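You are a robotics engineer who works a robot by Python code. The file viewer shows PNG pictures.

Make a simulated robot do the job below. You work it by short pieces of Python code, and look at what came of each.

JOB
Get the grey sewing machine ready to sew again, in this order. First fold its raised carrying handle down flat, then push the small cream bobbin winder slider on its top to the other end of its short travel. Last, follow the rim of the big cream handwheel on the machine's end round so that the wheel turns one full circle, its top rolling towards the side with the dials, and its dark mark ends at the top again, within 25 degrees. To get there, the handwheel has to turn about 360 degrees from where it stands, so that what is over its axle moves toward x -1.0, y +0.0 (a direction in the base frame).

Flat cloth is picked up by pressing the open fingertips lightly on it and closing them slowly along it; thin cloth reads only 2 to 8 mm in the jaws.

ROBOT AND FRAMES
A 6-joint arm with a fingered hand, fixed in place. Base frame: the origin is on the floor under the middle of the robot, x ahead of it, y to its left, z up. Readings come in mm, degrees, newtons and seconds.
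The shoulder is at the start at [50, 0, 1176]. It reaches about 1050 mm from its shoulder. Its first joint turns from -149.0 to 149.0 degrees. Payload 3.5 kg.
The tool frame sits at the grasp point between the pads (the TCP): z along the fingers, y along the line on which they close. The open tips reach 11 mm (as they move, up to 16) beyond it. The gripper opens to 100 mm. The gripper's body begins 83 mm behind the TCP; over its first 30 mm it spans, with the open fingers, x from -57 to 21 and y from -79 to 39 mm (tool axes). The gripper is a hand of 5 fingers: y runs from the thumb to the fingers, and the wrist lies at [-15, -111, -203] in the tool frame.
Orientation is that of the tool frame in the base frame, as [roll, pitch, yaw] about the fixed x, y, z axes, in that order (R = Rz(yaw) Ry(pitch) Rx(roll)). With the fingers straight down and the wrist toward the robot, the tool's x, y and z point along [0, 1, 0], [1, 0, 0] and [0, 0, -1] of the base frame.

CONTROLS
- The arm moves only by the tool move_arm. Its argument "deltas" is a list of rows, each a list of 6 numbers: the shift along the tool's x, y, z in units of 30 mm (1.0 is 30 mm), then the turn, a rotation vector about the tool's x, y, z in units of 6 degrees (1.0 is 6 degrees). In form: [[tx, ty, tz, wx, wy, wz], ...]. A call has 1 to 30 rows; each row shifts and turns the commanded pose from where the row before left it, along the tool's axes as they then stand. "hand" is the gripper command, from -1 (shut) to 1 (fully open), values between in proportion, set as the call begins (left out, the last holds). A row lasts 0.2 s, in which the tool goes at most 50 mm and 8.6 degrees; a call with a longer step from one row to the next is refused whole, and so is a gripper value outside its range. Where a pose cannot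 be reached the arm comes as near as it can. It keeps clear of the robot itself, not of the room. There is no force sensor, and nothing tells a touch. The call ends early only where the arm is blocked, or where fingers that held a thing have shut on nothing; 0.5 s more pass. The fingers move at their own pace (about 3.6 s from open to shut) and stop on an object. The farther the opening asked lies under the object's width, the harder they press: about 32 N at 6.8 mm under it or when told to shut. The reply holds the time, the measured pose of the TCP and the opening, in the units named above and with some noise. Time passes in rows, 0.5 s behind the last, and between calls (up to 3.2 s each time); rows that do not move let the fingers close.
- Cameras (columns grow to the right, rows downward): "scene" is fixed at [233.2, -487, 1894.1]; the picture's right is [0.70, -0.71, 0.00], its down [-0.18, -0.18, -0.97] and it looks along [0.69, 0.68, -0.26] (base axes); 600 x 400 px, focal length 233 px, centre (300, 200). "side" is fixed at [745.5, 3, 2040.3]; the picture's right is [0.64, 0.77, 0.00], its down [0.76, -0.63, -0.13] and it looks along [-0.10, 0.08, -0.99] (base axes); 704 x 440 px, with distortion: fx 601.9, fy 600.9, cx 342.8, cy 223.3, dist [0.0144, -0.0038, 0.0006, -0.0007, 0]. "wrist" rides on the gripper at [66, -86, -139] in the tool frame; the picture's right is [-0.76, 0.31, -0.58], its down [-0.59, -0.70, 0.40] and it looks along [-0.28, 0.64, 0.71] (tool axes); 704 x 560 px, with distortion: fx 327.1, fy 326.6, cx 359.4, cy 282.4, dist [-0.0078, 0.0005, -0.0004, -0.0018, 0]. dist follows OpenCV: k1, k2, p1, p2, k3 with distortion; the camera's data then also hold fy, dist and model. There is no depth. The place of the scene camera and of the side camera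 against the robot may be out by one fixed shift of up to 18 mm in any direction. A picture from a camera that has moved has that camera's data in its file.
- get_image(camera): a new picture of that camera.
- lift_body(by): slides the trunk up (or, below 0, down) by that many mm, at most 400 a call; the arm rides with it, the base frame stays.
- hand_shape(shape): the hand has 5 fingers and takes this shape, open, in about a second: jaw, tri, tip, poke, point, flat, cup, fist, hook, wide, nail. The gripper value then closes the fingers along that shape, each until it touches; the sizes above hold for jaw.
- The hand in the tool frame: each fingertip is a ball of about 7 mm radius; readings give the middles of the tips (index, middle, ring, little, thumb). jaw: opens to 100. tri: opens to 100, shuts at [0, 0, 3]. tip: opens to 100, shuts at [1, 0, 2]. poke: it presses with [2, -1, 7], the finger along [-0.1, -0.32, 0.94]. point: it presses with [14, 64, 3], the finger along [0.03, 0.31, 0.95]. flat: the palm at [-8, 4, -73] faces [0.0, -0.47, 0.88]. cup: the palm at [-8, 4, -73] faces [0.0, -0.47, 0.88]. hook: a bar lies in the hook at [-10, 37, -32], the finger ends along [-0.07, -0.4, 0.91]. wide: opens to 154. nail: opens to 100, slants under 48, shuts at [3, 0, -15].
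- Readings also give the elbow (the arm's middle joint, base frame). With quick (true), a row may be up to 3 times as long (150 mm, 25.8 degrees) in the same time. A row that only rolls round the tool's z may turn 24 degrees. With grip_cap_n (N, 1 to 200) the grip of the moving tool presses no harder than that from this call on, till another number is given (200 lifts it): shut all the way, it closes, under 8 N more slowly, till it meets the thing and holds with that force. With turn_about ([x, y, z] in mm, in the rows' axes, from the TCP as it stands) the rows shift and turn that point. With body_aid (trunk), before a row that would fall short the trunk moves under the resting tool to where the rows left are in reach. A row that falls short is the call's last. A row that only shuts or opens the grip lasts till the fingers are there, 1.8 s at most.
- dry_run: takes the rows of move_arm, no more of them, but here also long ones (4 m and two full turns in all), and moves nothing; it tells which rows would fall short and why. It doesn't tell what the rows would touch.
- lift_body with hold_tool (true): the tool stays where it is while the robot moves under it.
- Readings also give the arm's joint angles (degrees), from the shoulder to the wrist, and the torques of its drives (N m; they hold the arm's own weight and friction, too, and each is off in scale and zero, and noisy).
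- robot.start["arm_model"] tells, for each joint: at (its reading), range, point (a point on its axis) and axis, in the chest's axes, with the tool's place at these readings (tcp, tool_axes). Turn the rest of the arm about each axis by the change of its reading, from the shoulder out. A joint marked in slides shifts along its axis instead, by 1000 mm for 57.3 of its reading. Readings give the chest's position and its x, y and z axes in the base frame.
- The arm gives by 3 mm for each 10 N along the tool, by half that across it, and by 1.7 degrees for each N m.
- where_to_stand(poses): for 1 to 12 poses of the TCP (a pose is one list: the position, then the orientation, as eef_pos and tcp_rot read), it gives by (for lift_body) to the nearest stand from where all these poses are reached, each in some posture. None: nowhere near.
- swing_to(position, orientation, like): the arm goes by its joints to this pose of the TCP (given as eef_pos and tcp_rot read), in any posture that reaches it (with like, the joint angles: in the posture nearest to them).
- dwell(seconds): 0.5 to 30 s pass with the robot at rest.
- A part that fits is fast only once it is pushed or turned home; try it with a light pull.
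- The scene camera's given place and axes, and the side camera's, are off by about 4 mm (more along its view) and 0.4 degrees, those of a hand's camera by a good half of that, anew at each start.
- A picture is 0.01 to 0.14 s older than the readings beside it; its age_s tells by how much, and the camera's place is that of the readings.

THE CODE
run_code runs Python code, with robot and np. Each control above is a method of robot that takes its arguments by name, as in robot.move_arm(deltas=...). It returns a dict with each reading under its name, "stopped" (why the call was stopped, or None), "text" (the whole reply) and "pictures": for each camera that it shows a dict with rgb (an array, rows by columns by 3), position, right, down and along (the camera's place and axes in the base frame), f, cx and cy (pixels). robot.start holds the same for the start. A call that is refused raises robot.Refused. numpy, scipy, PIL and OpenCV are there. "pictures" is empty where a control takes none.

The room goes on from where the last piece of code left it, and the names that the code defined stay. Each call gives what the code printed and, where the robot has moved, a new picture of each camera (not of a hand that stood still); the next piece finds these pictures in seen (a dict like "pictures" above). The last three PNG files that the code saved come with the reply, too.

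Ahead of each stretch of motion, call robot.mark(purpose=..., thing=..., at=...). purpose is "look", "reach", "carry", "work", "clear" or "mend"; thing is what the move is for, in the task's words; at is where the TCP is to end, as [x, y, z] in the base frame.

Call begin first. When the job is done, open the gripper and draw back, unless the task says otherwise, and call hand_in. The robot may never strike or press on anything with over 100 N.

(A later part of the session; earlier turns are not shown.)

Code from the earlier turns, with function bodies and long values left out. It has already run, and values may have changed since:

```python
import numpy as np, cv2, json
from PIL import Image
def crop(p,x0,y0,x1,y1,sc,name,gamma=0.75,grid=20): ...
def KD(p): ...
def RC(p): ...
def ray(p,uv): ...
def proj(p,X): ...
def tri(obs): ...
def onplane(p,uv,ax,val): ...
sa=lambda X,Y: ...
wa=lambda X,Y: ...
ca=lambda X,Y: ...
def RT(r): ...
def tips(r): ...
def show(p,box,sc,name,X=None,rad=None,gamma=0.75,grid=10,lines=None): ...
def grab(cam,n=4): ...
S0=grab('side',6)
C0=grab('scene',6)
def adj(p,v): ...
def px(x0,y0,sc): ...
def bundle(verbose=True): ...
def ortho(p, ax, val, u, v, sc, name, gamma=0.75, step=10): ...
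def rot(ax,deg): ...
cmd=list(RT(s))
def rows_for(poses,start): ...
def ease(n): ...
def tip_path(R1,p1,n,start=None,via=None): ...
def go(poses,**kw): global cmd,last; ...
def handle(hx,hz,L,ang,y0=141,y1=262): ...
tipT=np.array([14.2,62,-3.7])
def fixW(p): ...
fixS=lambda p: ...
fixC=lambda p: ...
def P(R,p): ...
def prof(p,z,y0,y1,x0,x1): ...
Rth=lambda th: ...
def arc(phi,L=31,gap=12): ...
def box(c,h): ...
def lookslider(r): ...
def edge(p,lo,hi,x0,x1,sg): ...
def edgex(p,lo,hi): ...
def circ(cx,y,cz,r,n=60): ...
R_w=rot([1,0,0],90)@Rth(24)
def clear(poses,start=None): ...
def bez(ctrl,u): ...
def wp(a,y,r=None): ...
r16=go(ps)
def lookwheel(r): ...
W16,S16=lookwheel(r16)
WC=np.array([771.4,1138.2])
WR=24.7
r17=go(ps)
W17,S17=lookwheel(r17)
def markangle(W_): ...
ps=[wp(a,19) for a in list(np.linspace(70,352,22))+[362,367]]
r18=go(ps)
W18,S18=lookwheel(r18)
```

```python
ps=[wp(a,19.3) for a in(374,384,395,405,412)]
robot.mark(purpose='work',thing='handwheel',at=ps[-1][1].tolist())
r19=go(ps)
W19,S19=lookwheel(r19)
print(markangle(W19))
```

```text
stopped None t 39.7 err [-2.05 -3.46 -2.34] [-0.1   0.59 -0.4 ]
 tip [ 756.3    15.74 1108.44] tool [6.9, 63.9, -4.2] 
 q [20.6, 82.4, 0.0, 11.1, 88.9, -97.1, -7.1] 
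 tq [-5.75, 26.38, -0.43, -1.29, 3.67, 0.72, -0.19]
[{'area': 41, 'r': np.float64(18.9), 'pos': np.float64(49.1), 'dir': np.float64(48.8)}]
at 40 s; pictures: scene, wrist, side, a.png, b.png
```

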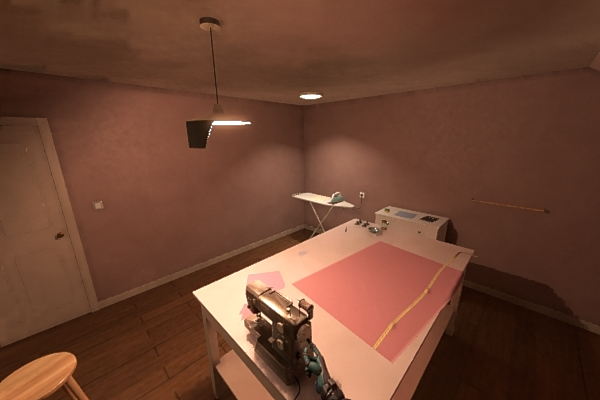

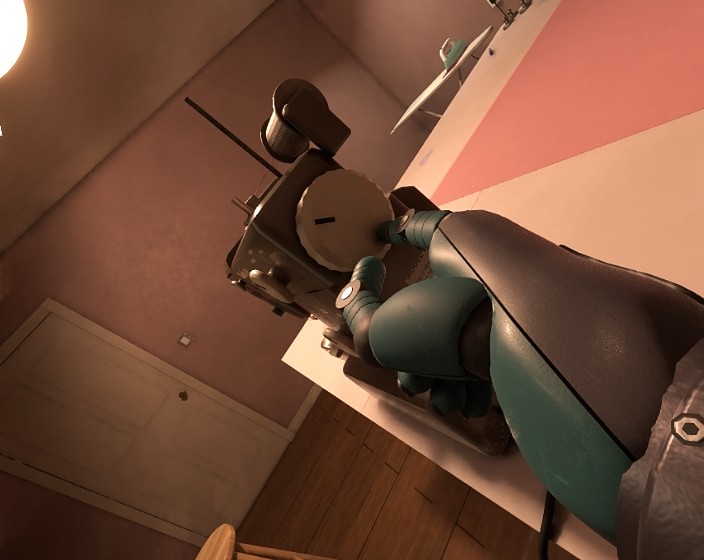

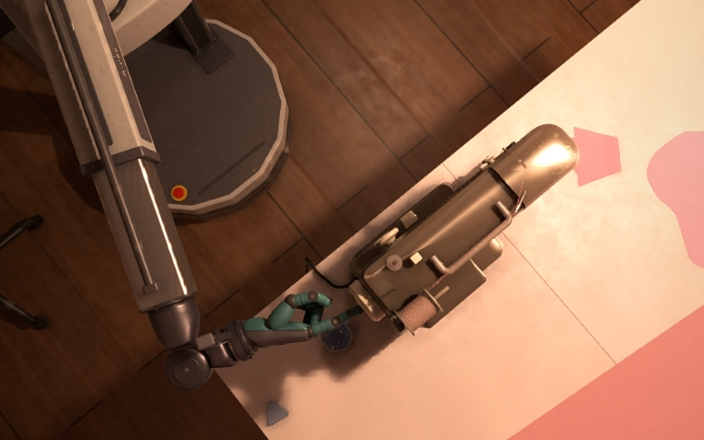

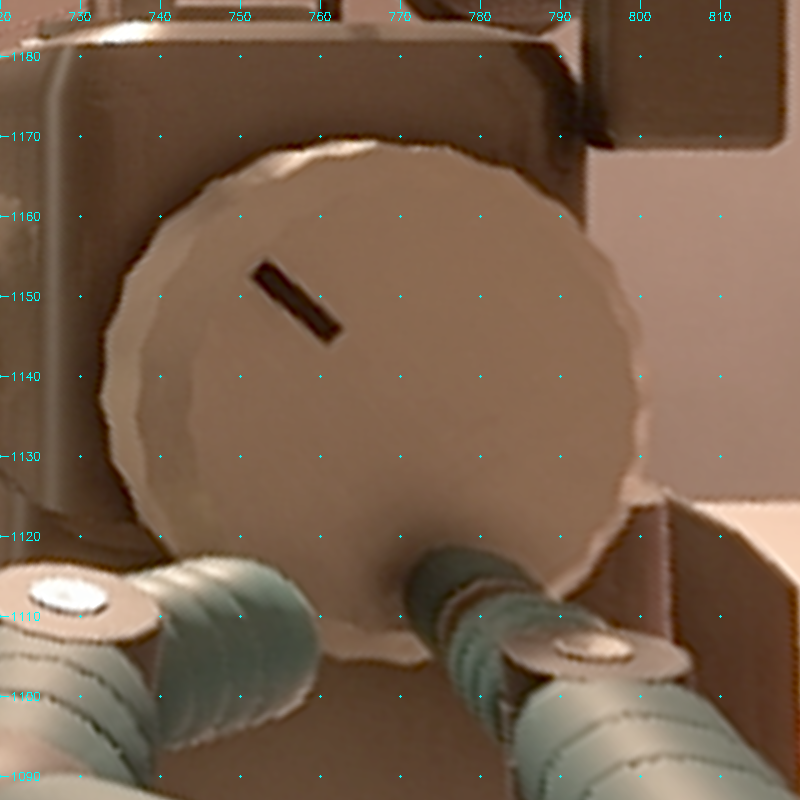

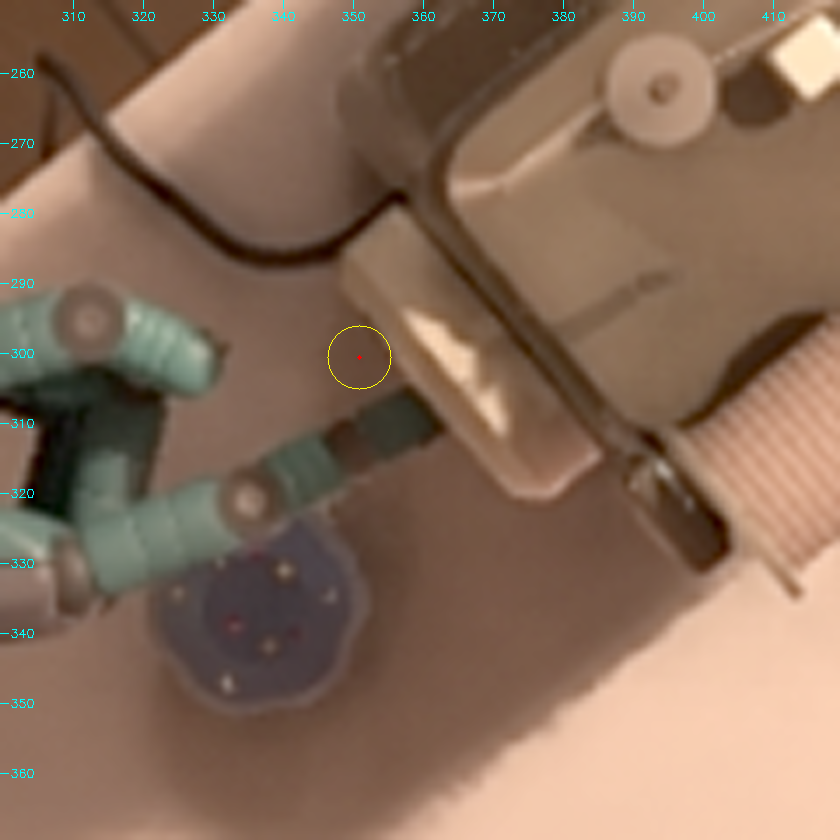

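```python
robot.mark(purpose='mend',thing='handwheel',at=cmd[1].tolist())
r20=robot.dwell(seconds=0.5);print(r19['text']);print(r20['text']);print(tips(r20)[0],RT(r20)[1]-cmd[1])
W20,S20=lookwheel(r20);print(markangle(W20))
show(fixW(W20),(340,180,460,290),8,'c.png',tips(r20)[:1],7,gamma=.5)
```

```text
clock: 39.7
eef_pos: [696.0, -6.0, 1102.2]
tcp_rot: [-75.5, -89.4, 9.1]
gripper_width: 93.0
shape: point
fingertips: [[6.9, 63.9, -4.2], [-9.4, -19.2, -45.0], [-23.3, -21.8, -49.9], [-34.2, -20.1, -53.9], [18.7, 30.2, -25.3]]
joint angles: [20.6, 82.4, 0.0, 11.1, 88.9, -97.1, -7.1]
joint torques: [-5.75, 26.38, -0.43, -1.29, 3.67, 0.72, -0.19]
elbow: [583.0, -199.2, 1099.7]
joints allow a turn about the tool's z of: [70.0, -40.0]
trunk travel left (down, up): [-671.0, 39.0]
chest position: [-0.8, -1.0, 1175.3]
chest axes: [[1.0, -0.0002, 0.0006], [0.0002, 1.0, 0.0007], [-0.0006, -0.0007, 1.0]]
clock: 40.5
eef_pos: [697.6, -2.6, 1103.1]
tcp_rot: [-22.5, -89.7, -44.0]
gripper_width: 0.0
shape: point
fingertips: [[17.9, 77.7, -13.1], [-9.4, -19.2, -45.0], [-23.3, -21.8, -49.9], [-34.2, -20.1, -53.9], [18.7, 30.2, -25.3]]
joint angles: [20.4, 82.5, 0.0, 11.2, 89.2, -96.8, -7.2]
joint torques: [-2.03, 19.48, -0.14, -6.29, 1.33, -0.88, -0.21]
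elbow: [586.3, -200.6, 1101.7]
trunk travel left (down, up): [-671.0, 39.0]
chest position: [-0.9, -0.1, 1175.1]
chest axes: [[1.0, 0.0, 0.0002], [0.0, 1.0, 0.0001], [-0.0002, -0.0001, 1.0]]
[ 774.15   16.3  1120.78] [-0.45 -0.06 -1.44]
[{'area': 42, 'r': np.float64(18.6), 'pos': np.float64(46.3), 'dir': np.float64(48.7)}]
at 40 s; pictures: scene, wrist, side, a.png, b.png, c.png
```

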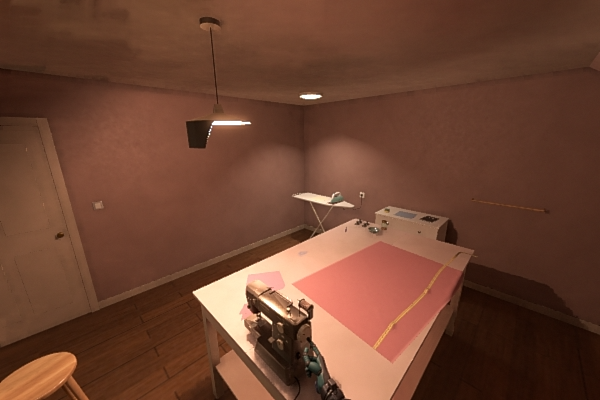

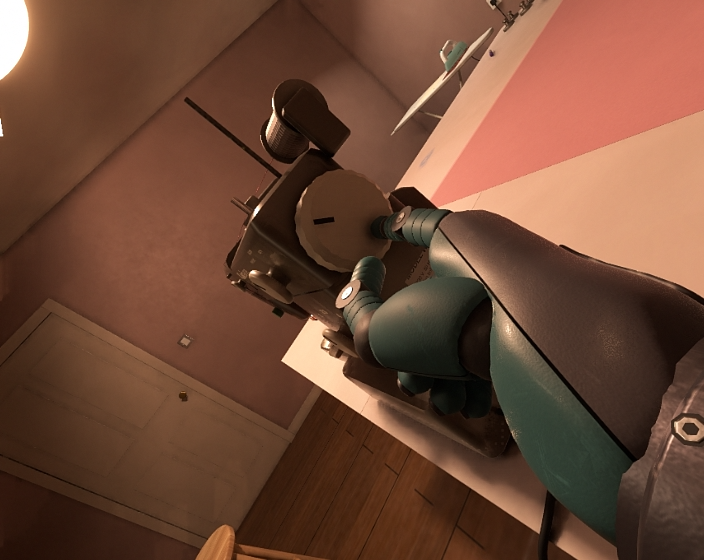

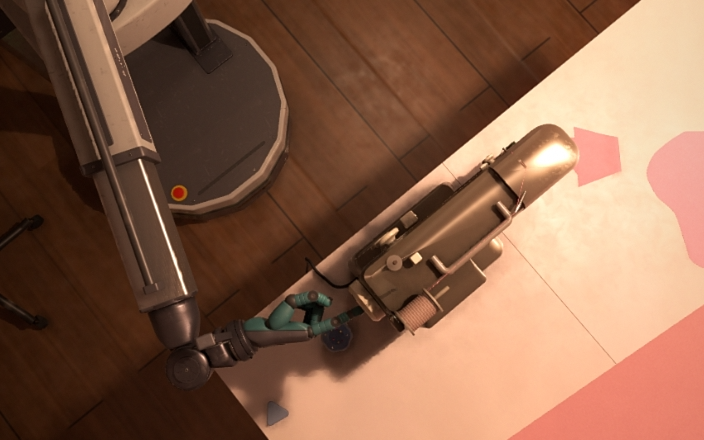

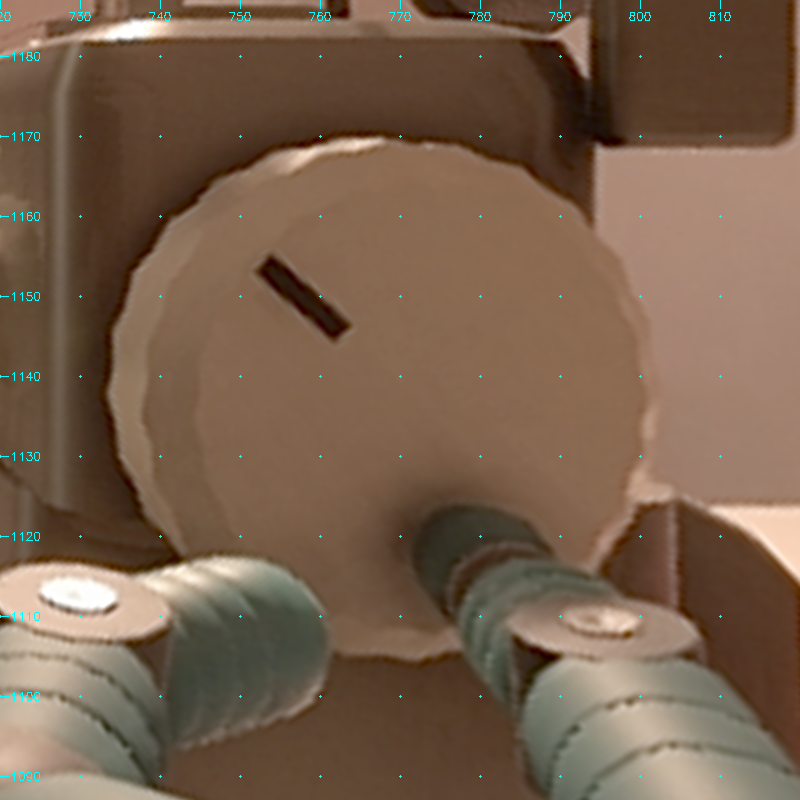

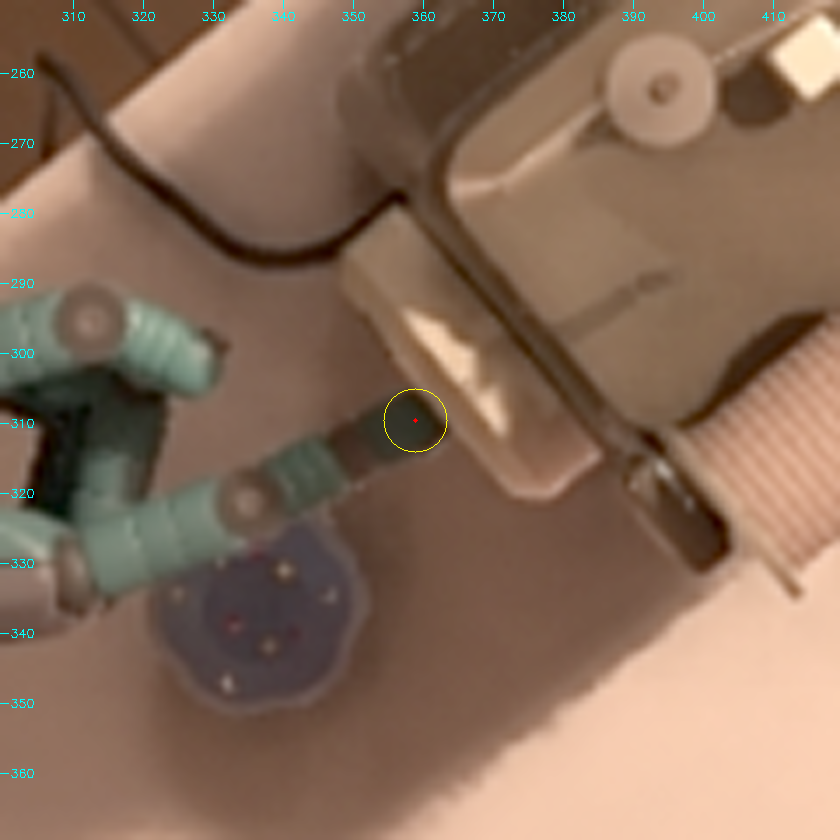

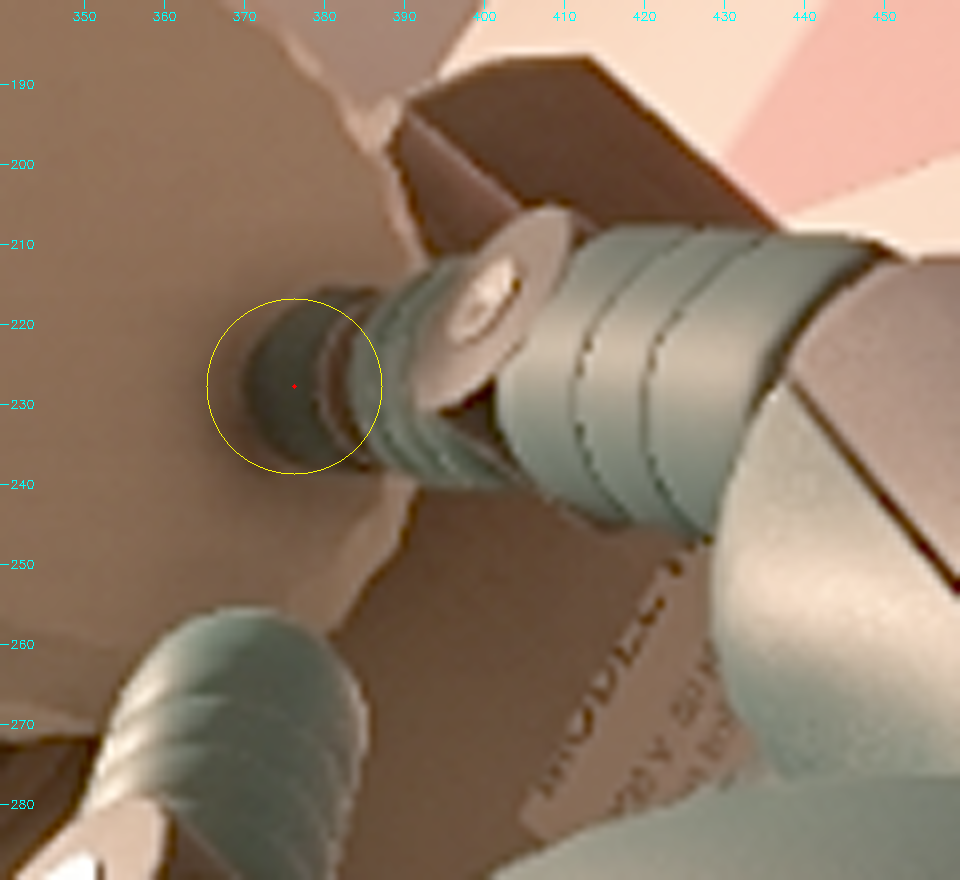

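```python
ps=[wp(412,y) for y in(17.5,15.5,13.5)]
robot.mark(purpose='mend',thing='handwheel',at=ps[-1][1].tolist())
r21=go(ps);print(r21['gripper_width'])
W21,S21=lookwheel(r21);print(markangle(W21))
```

```text
stopped None t 41.6 err [-1.45  1.84 -0.24] [ 0.29  0.07 -0.2 ]
 tip [ 750.62   13.97 1117.44] tool [13.1, 57.7, -3.0] 
 q [20.7, 82.6, 0.0, 11.3, 89.2, -97.6, -7.4] 
 tq [-0.16, 19.3, -0.81, -3.24, 1.14, -0.2, -0.09]
93.3
[{'area': 40, 'r': np.float64(18.6), 'pos': np.float64(48.7), 'dir': np.float64(47.6)}, {'area': 40, 'r': np.float64(24.8), 'pos': np.float64(149.1), 'dir': np.float64(68.7)}]
at 42 s; pictures: scene, wrist, side, a.png, b.png
```

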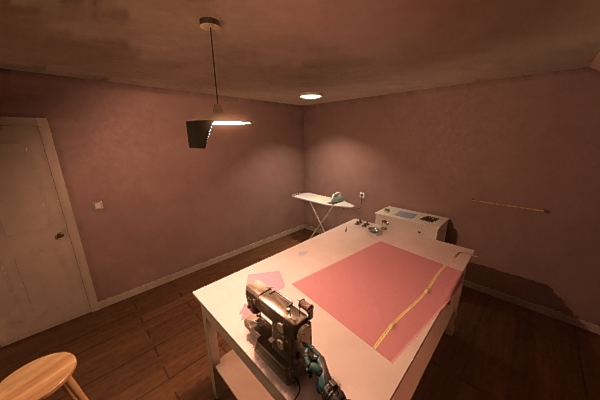

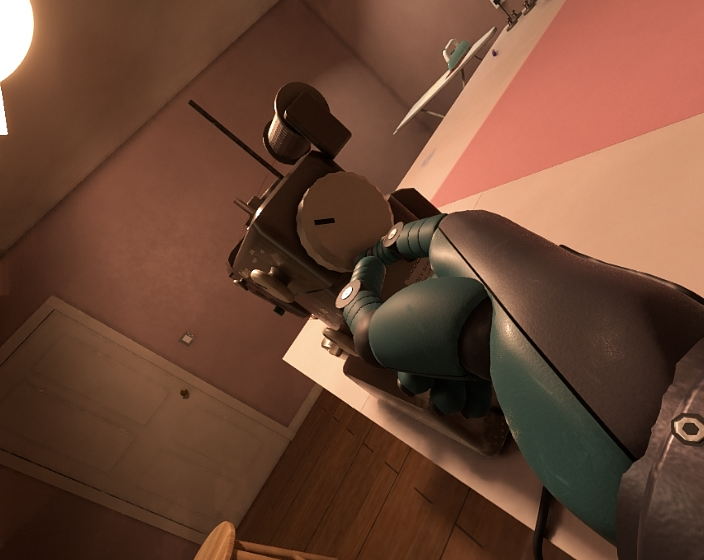

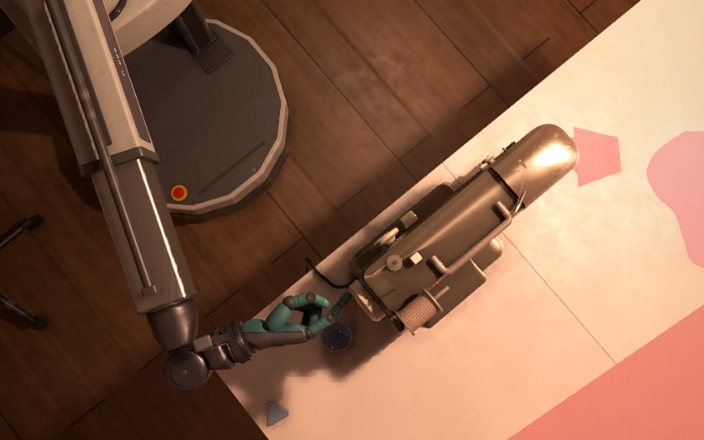

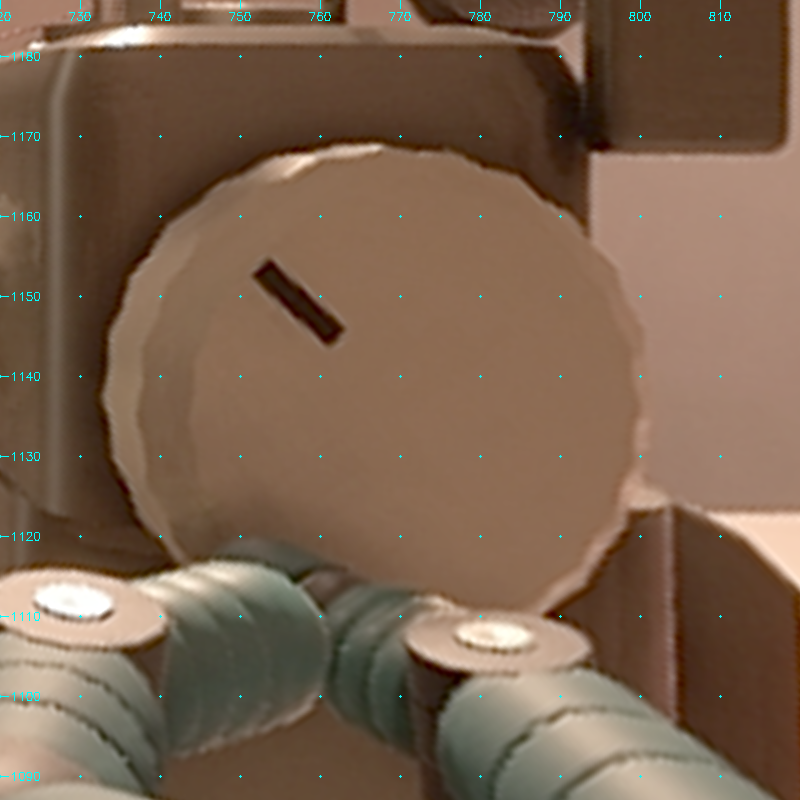

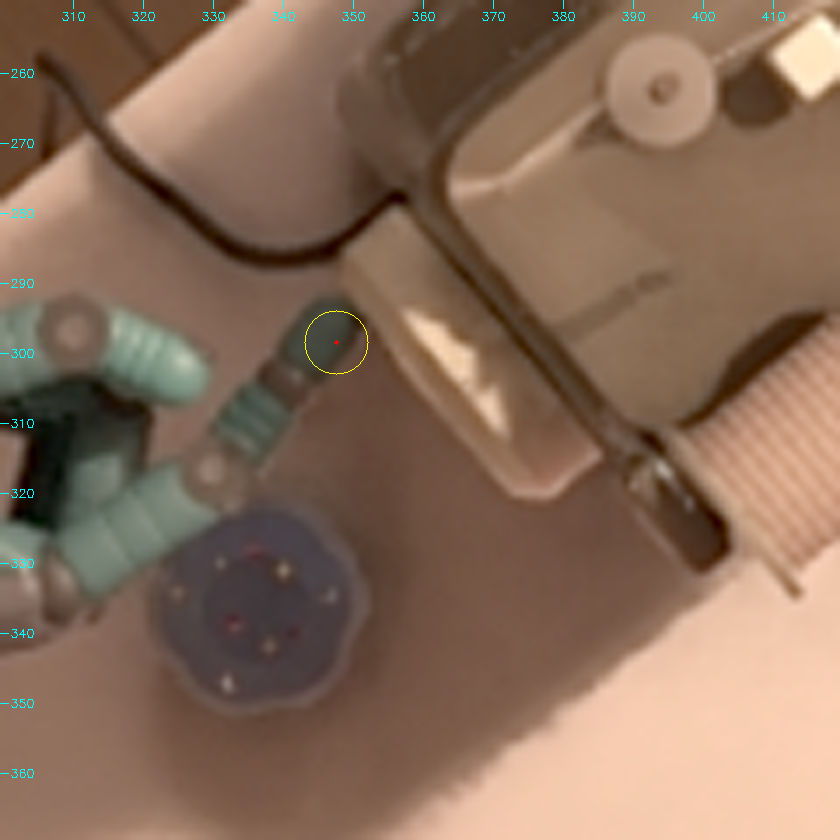

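```python
ps=[wp(40,13,23),wp(29,13.5,22.5),wp(26,16,22.5),wp(26,18.3,22.5)]+[wp(a,18.5,22.5) for a in(19,9,-2,-13,-21,-26)]
robot.mark(purpose='mend',thing='handwheel',at=ps[-1][1].tolist())
r22=go(ps);print(r22['gripper_width'])
W22,S22=lookwheel(r22);print(markangle(W22))
```

```text
stopped None t 44.1 err [-1.03 -2.56 -0.46] [ 0.23  0.19 -0.9 ]
 tip [ 749.1    15.   1148.69] tool [15.4, 60.7, -3.1] 
 q [20.8, 85.0, 0.0, 10.7, 89.6, -96.8, -4.8] 
 tq [-5.62, 18.54, -0.2, -3.62, 1.38, -0.36, -0.13]
0.2
[{'area': 44, 'r': np.float64(19.4), 'pos': np.float64(-5.0), 'dir': np.float64(-2.7)}]
at 44 s; pictures: scene, wrist, side, a.png, b.png
```

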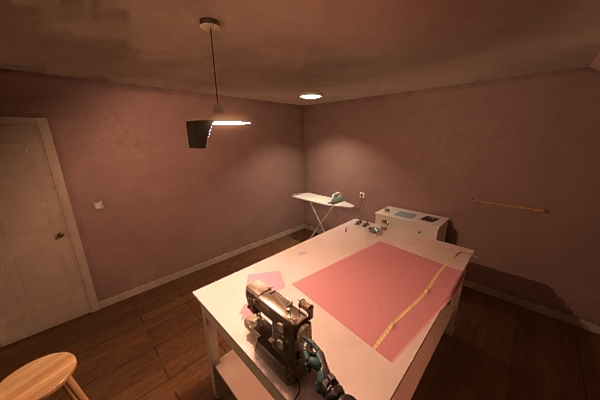

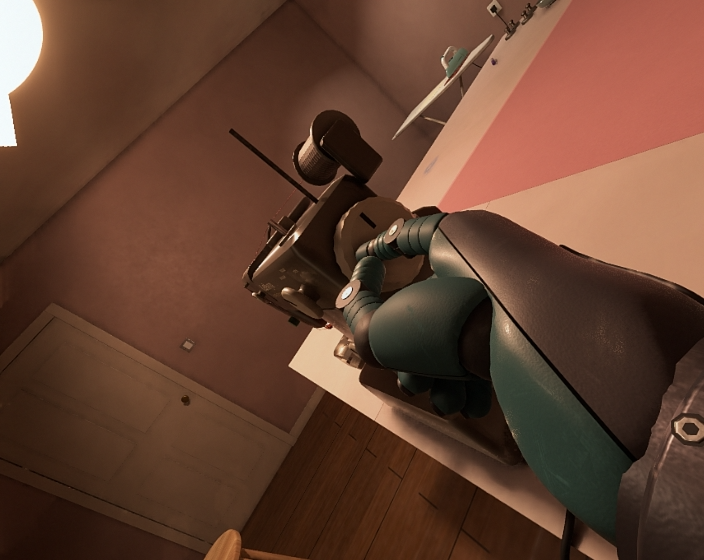

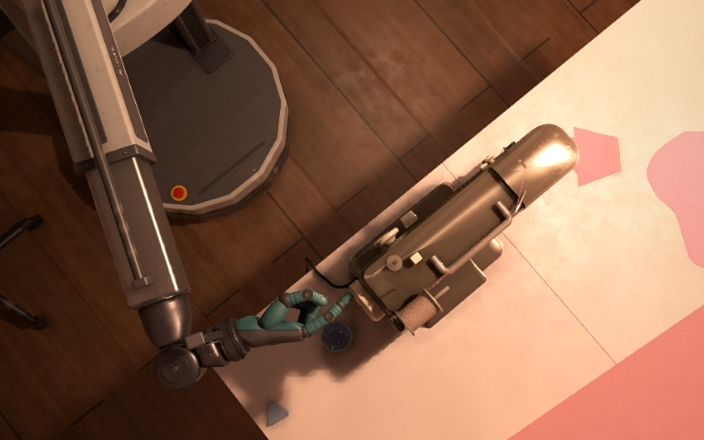

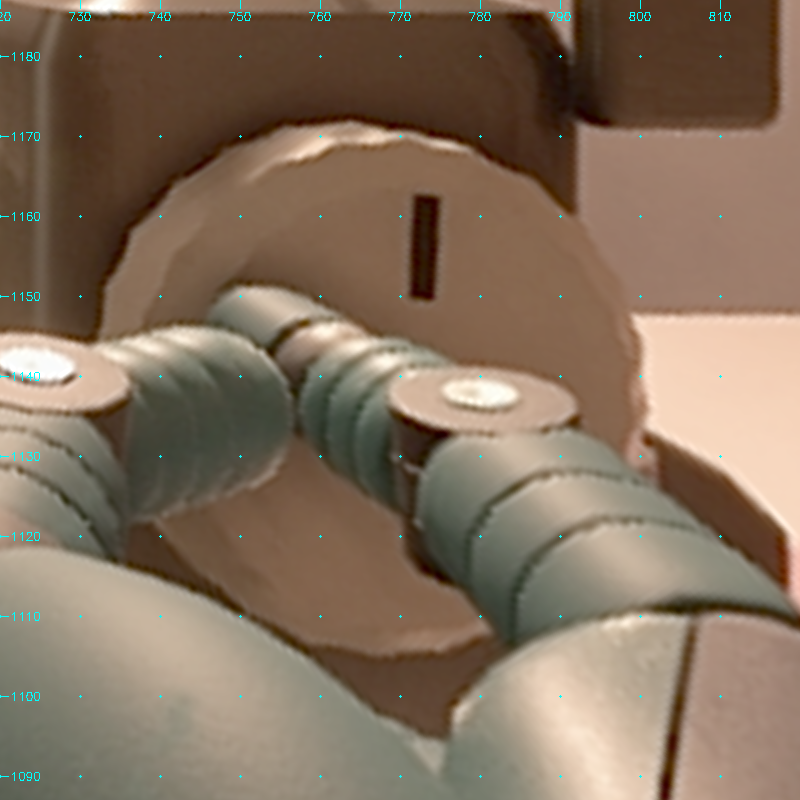

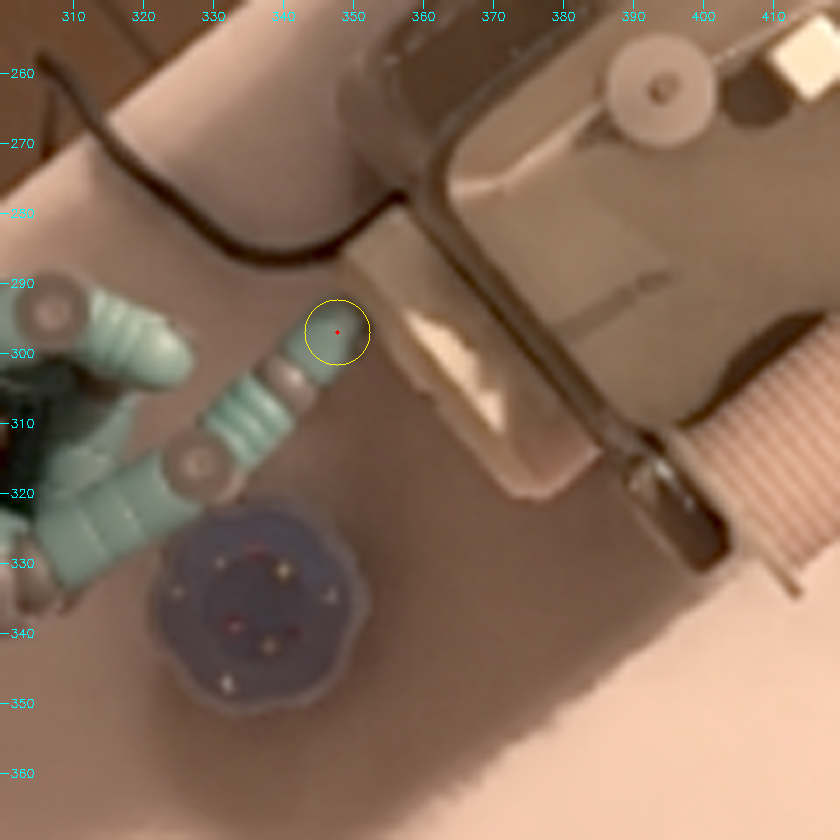

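```python
ps=[wp(-26,14,22.5),wp(-26,6,22.5)]
p0=ps[-1][1]+R_w@tipT
for u in(.14,.33,.55,.76,.92,1): ps.append(P(R_w,bez([p0,p0+[0,-55,0],[685,-85,1200]],u)))
robot.mark(purpose='clear',thing='handwheel',at=ps[-1][1].tolist())
r23=go(ps)
r24=robot.hand_shape(shape='jaw');print(r24['gripper_width'],r24['stopped'])
W24=grab('wrist');S24=grab('side');C24=grab('scene')
print(markangle(W24),'slider',edgex(S24,765,779)-edgex(S0,755,776))
show(W24,(200,140,440,380),4,'a.png',gamma=.55,grid=20)
a=crop(S0,250,100,640,440,2,'b.png',1,0);b=crop(S24,250,100,640,440,2,'b.png',1,0)
Image.fromarray(np.hstack([a,b])).save('b.png')
a=crop(C0,235,275,335,400,6,'c.png',.7,0);b=crop(C24,235,275,335,400,6,'c.png',.7,0)
Image.fromarray(np.hstack([a,b])).save('c.png')
```

```text
stopped None t 46.3 err [1.24 2.24 0.7 ] [ 0.19  0.08 -0.1 ]
 tip [ 685.64  -82.66 1201.  ] tool [14.5, 61.5, -3.2] 
 q [31.0, 89.6, 0.0, 9.8, 90.0, -107.9, -0.4] 
 tq [-0.22, 17.12, -0.32, 0.27, 1.3, -0.04, -0.05]
97.0 None
[{'area': 56, 'r': np.float64(21.1), 'pos': np.float64(-1.4), 'dir': np.float64(-1.3)}] slider 13.963458612062709
at 47 s; pictures: scene, wrist, side, a.png, b.png, c.png
```

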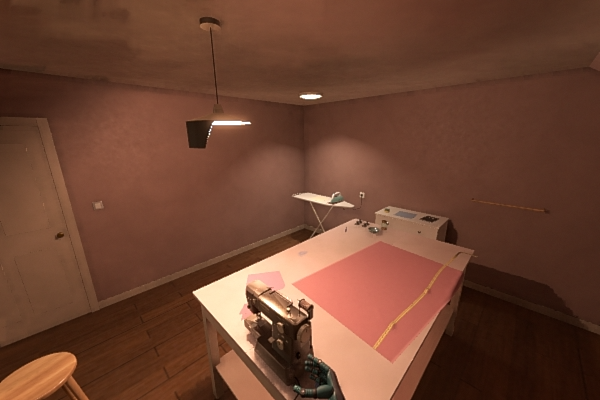

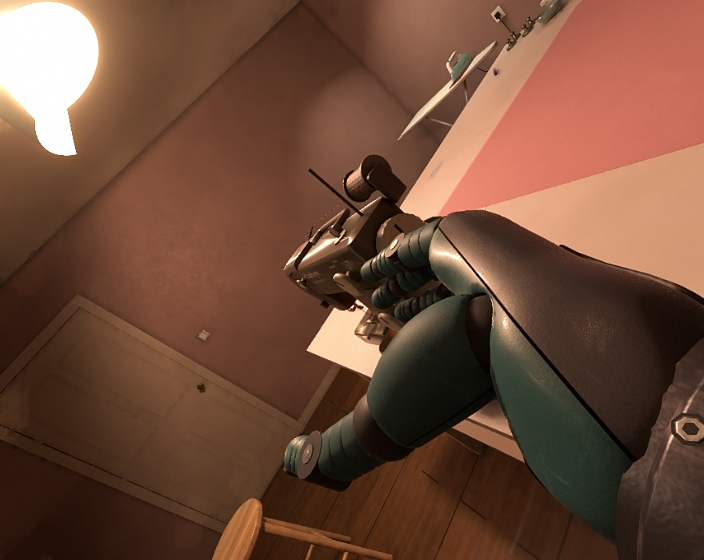

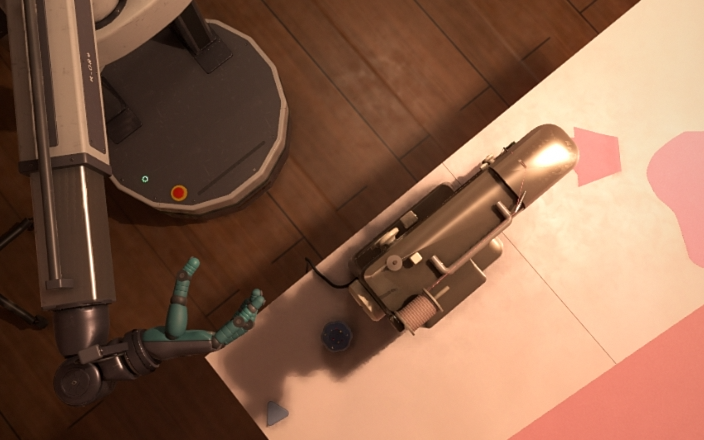

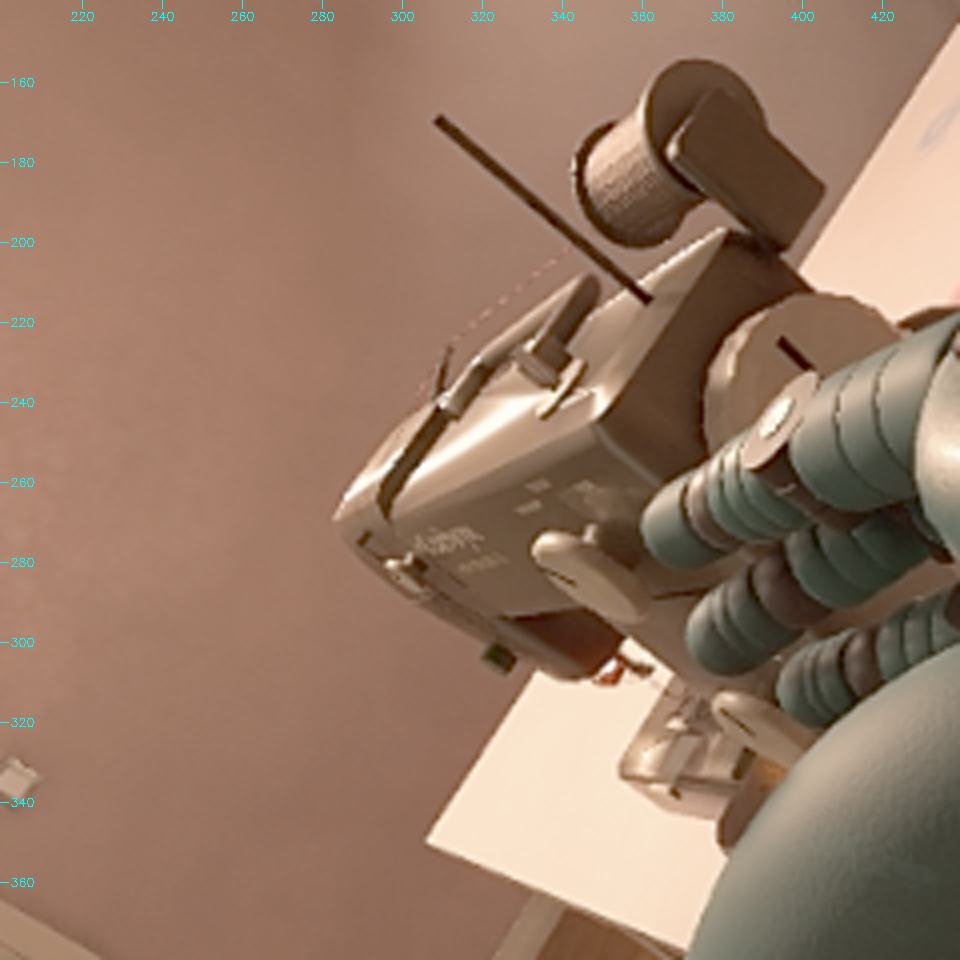

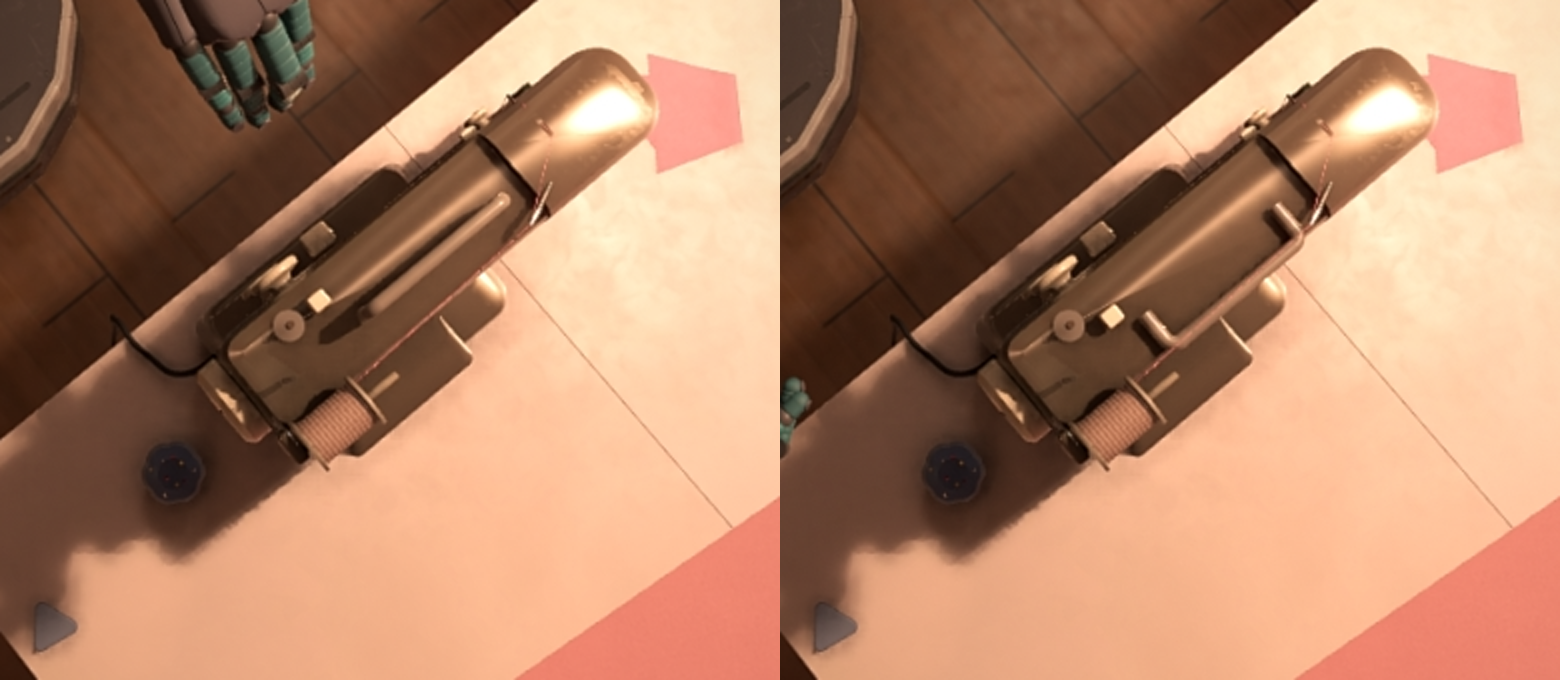

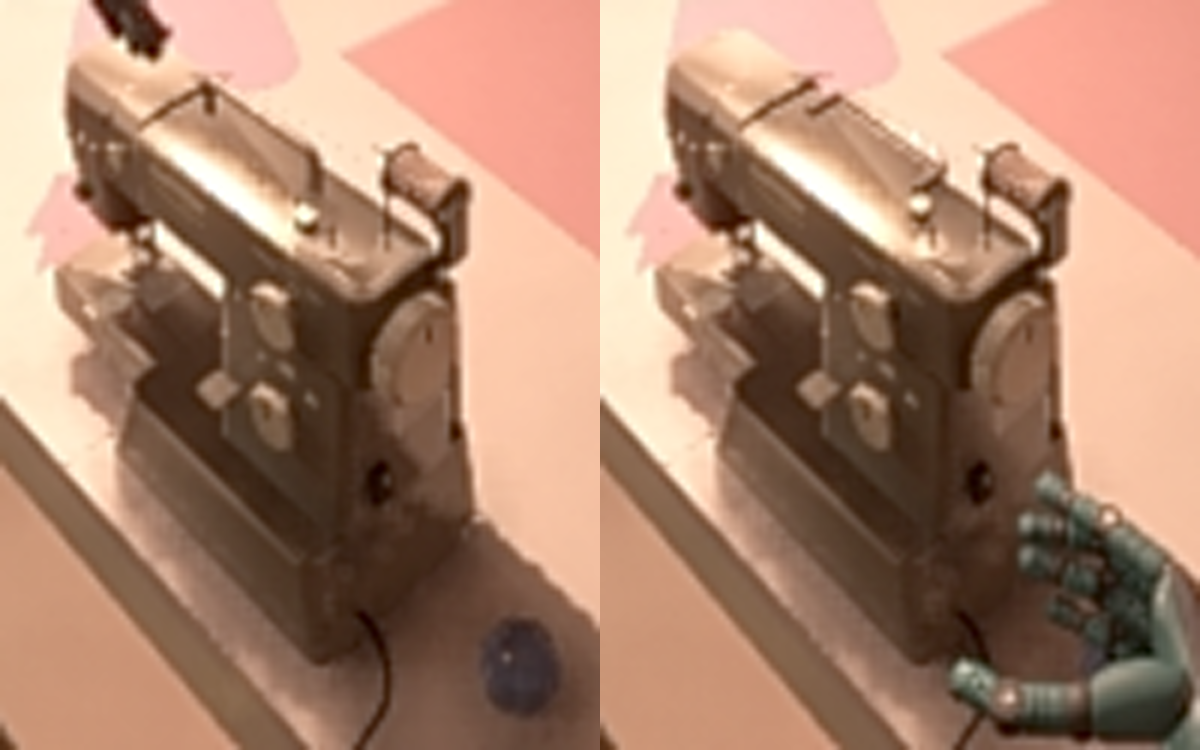

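```python
a=ortho(fixW(W24),1,140,(0,745,835),(2,1220,1175),11,None,.55)
b=ortho(fixW(W22),1,140,(0,745,835),(2,1220,1175),11,None,.55)
Image.fromarray(np.vstack([a,b])).save('a.png')
```

```text
at 47 s; pictures: a.png
```

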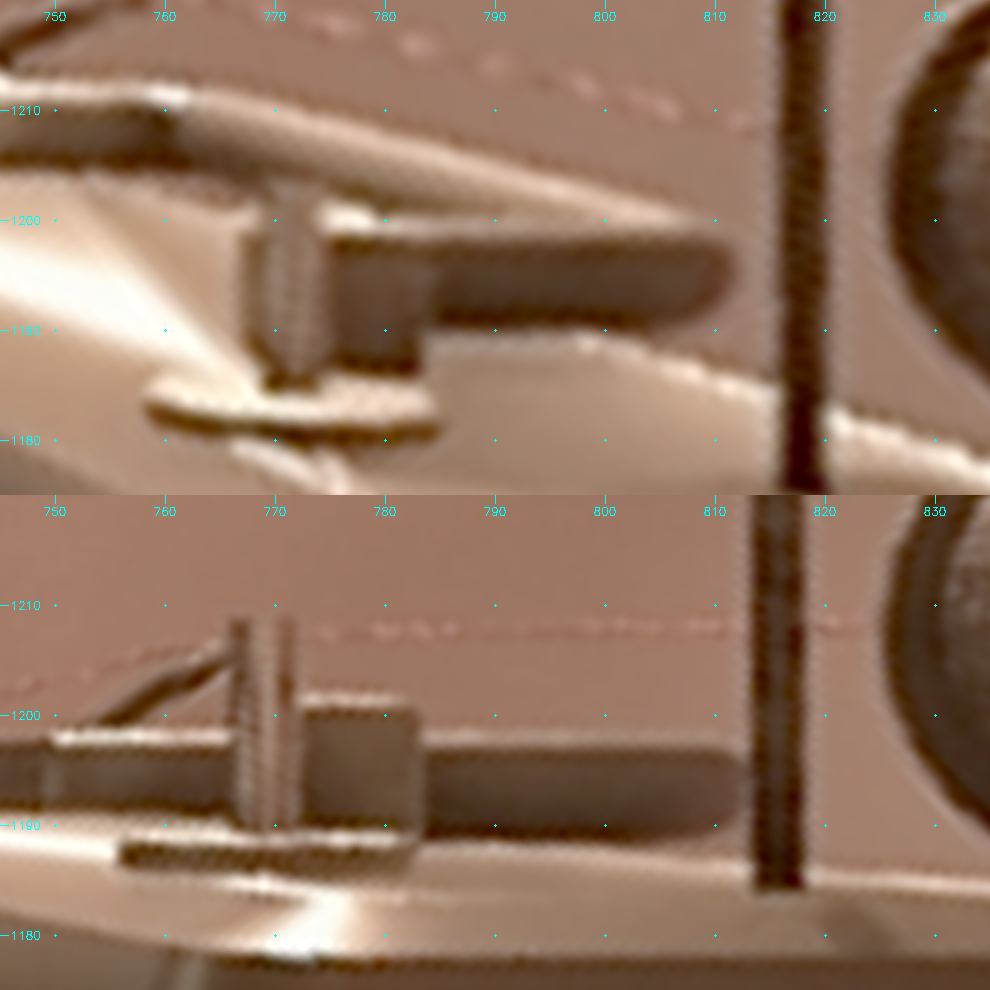

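Request:
hand_in()

```text
Handed in.
```

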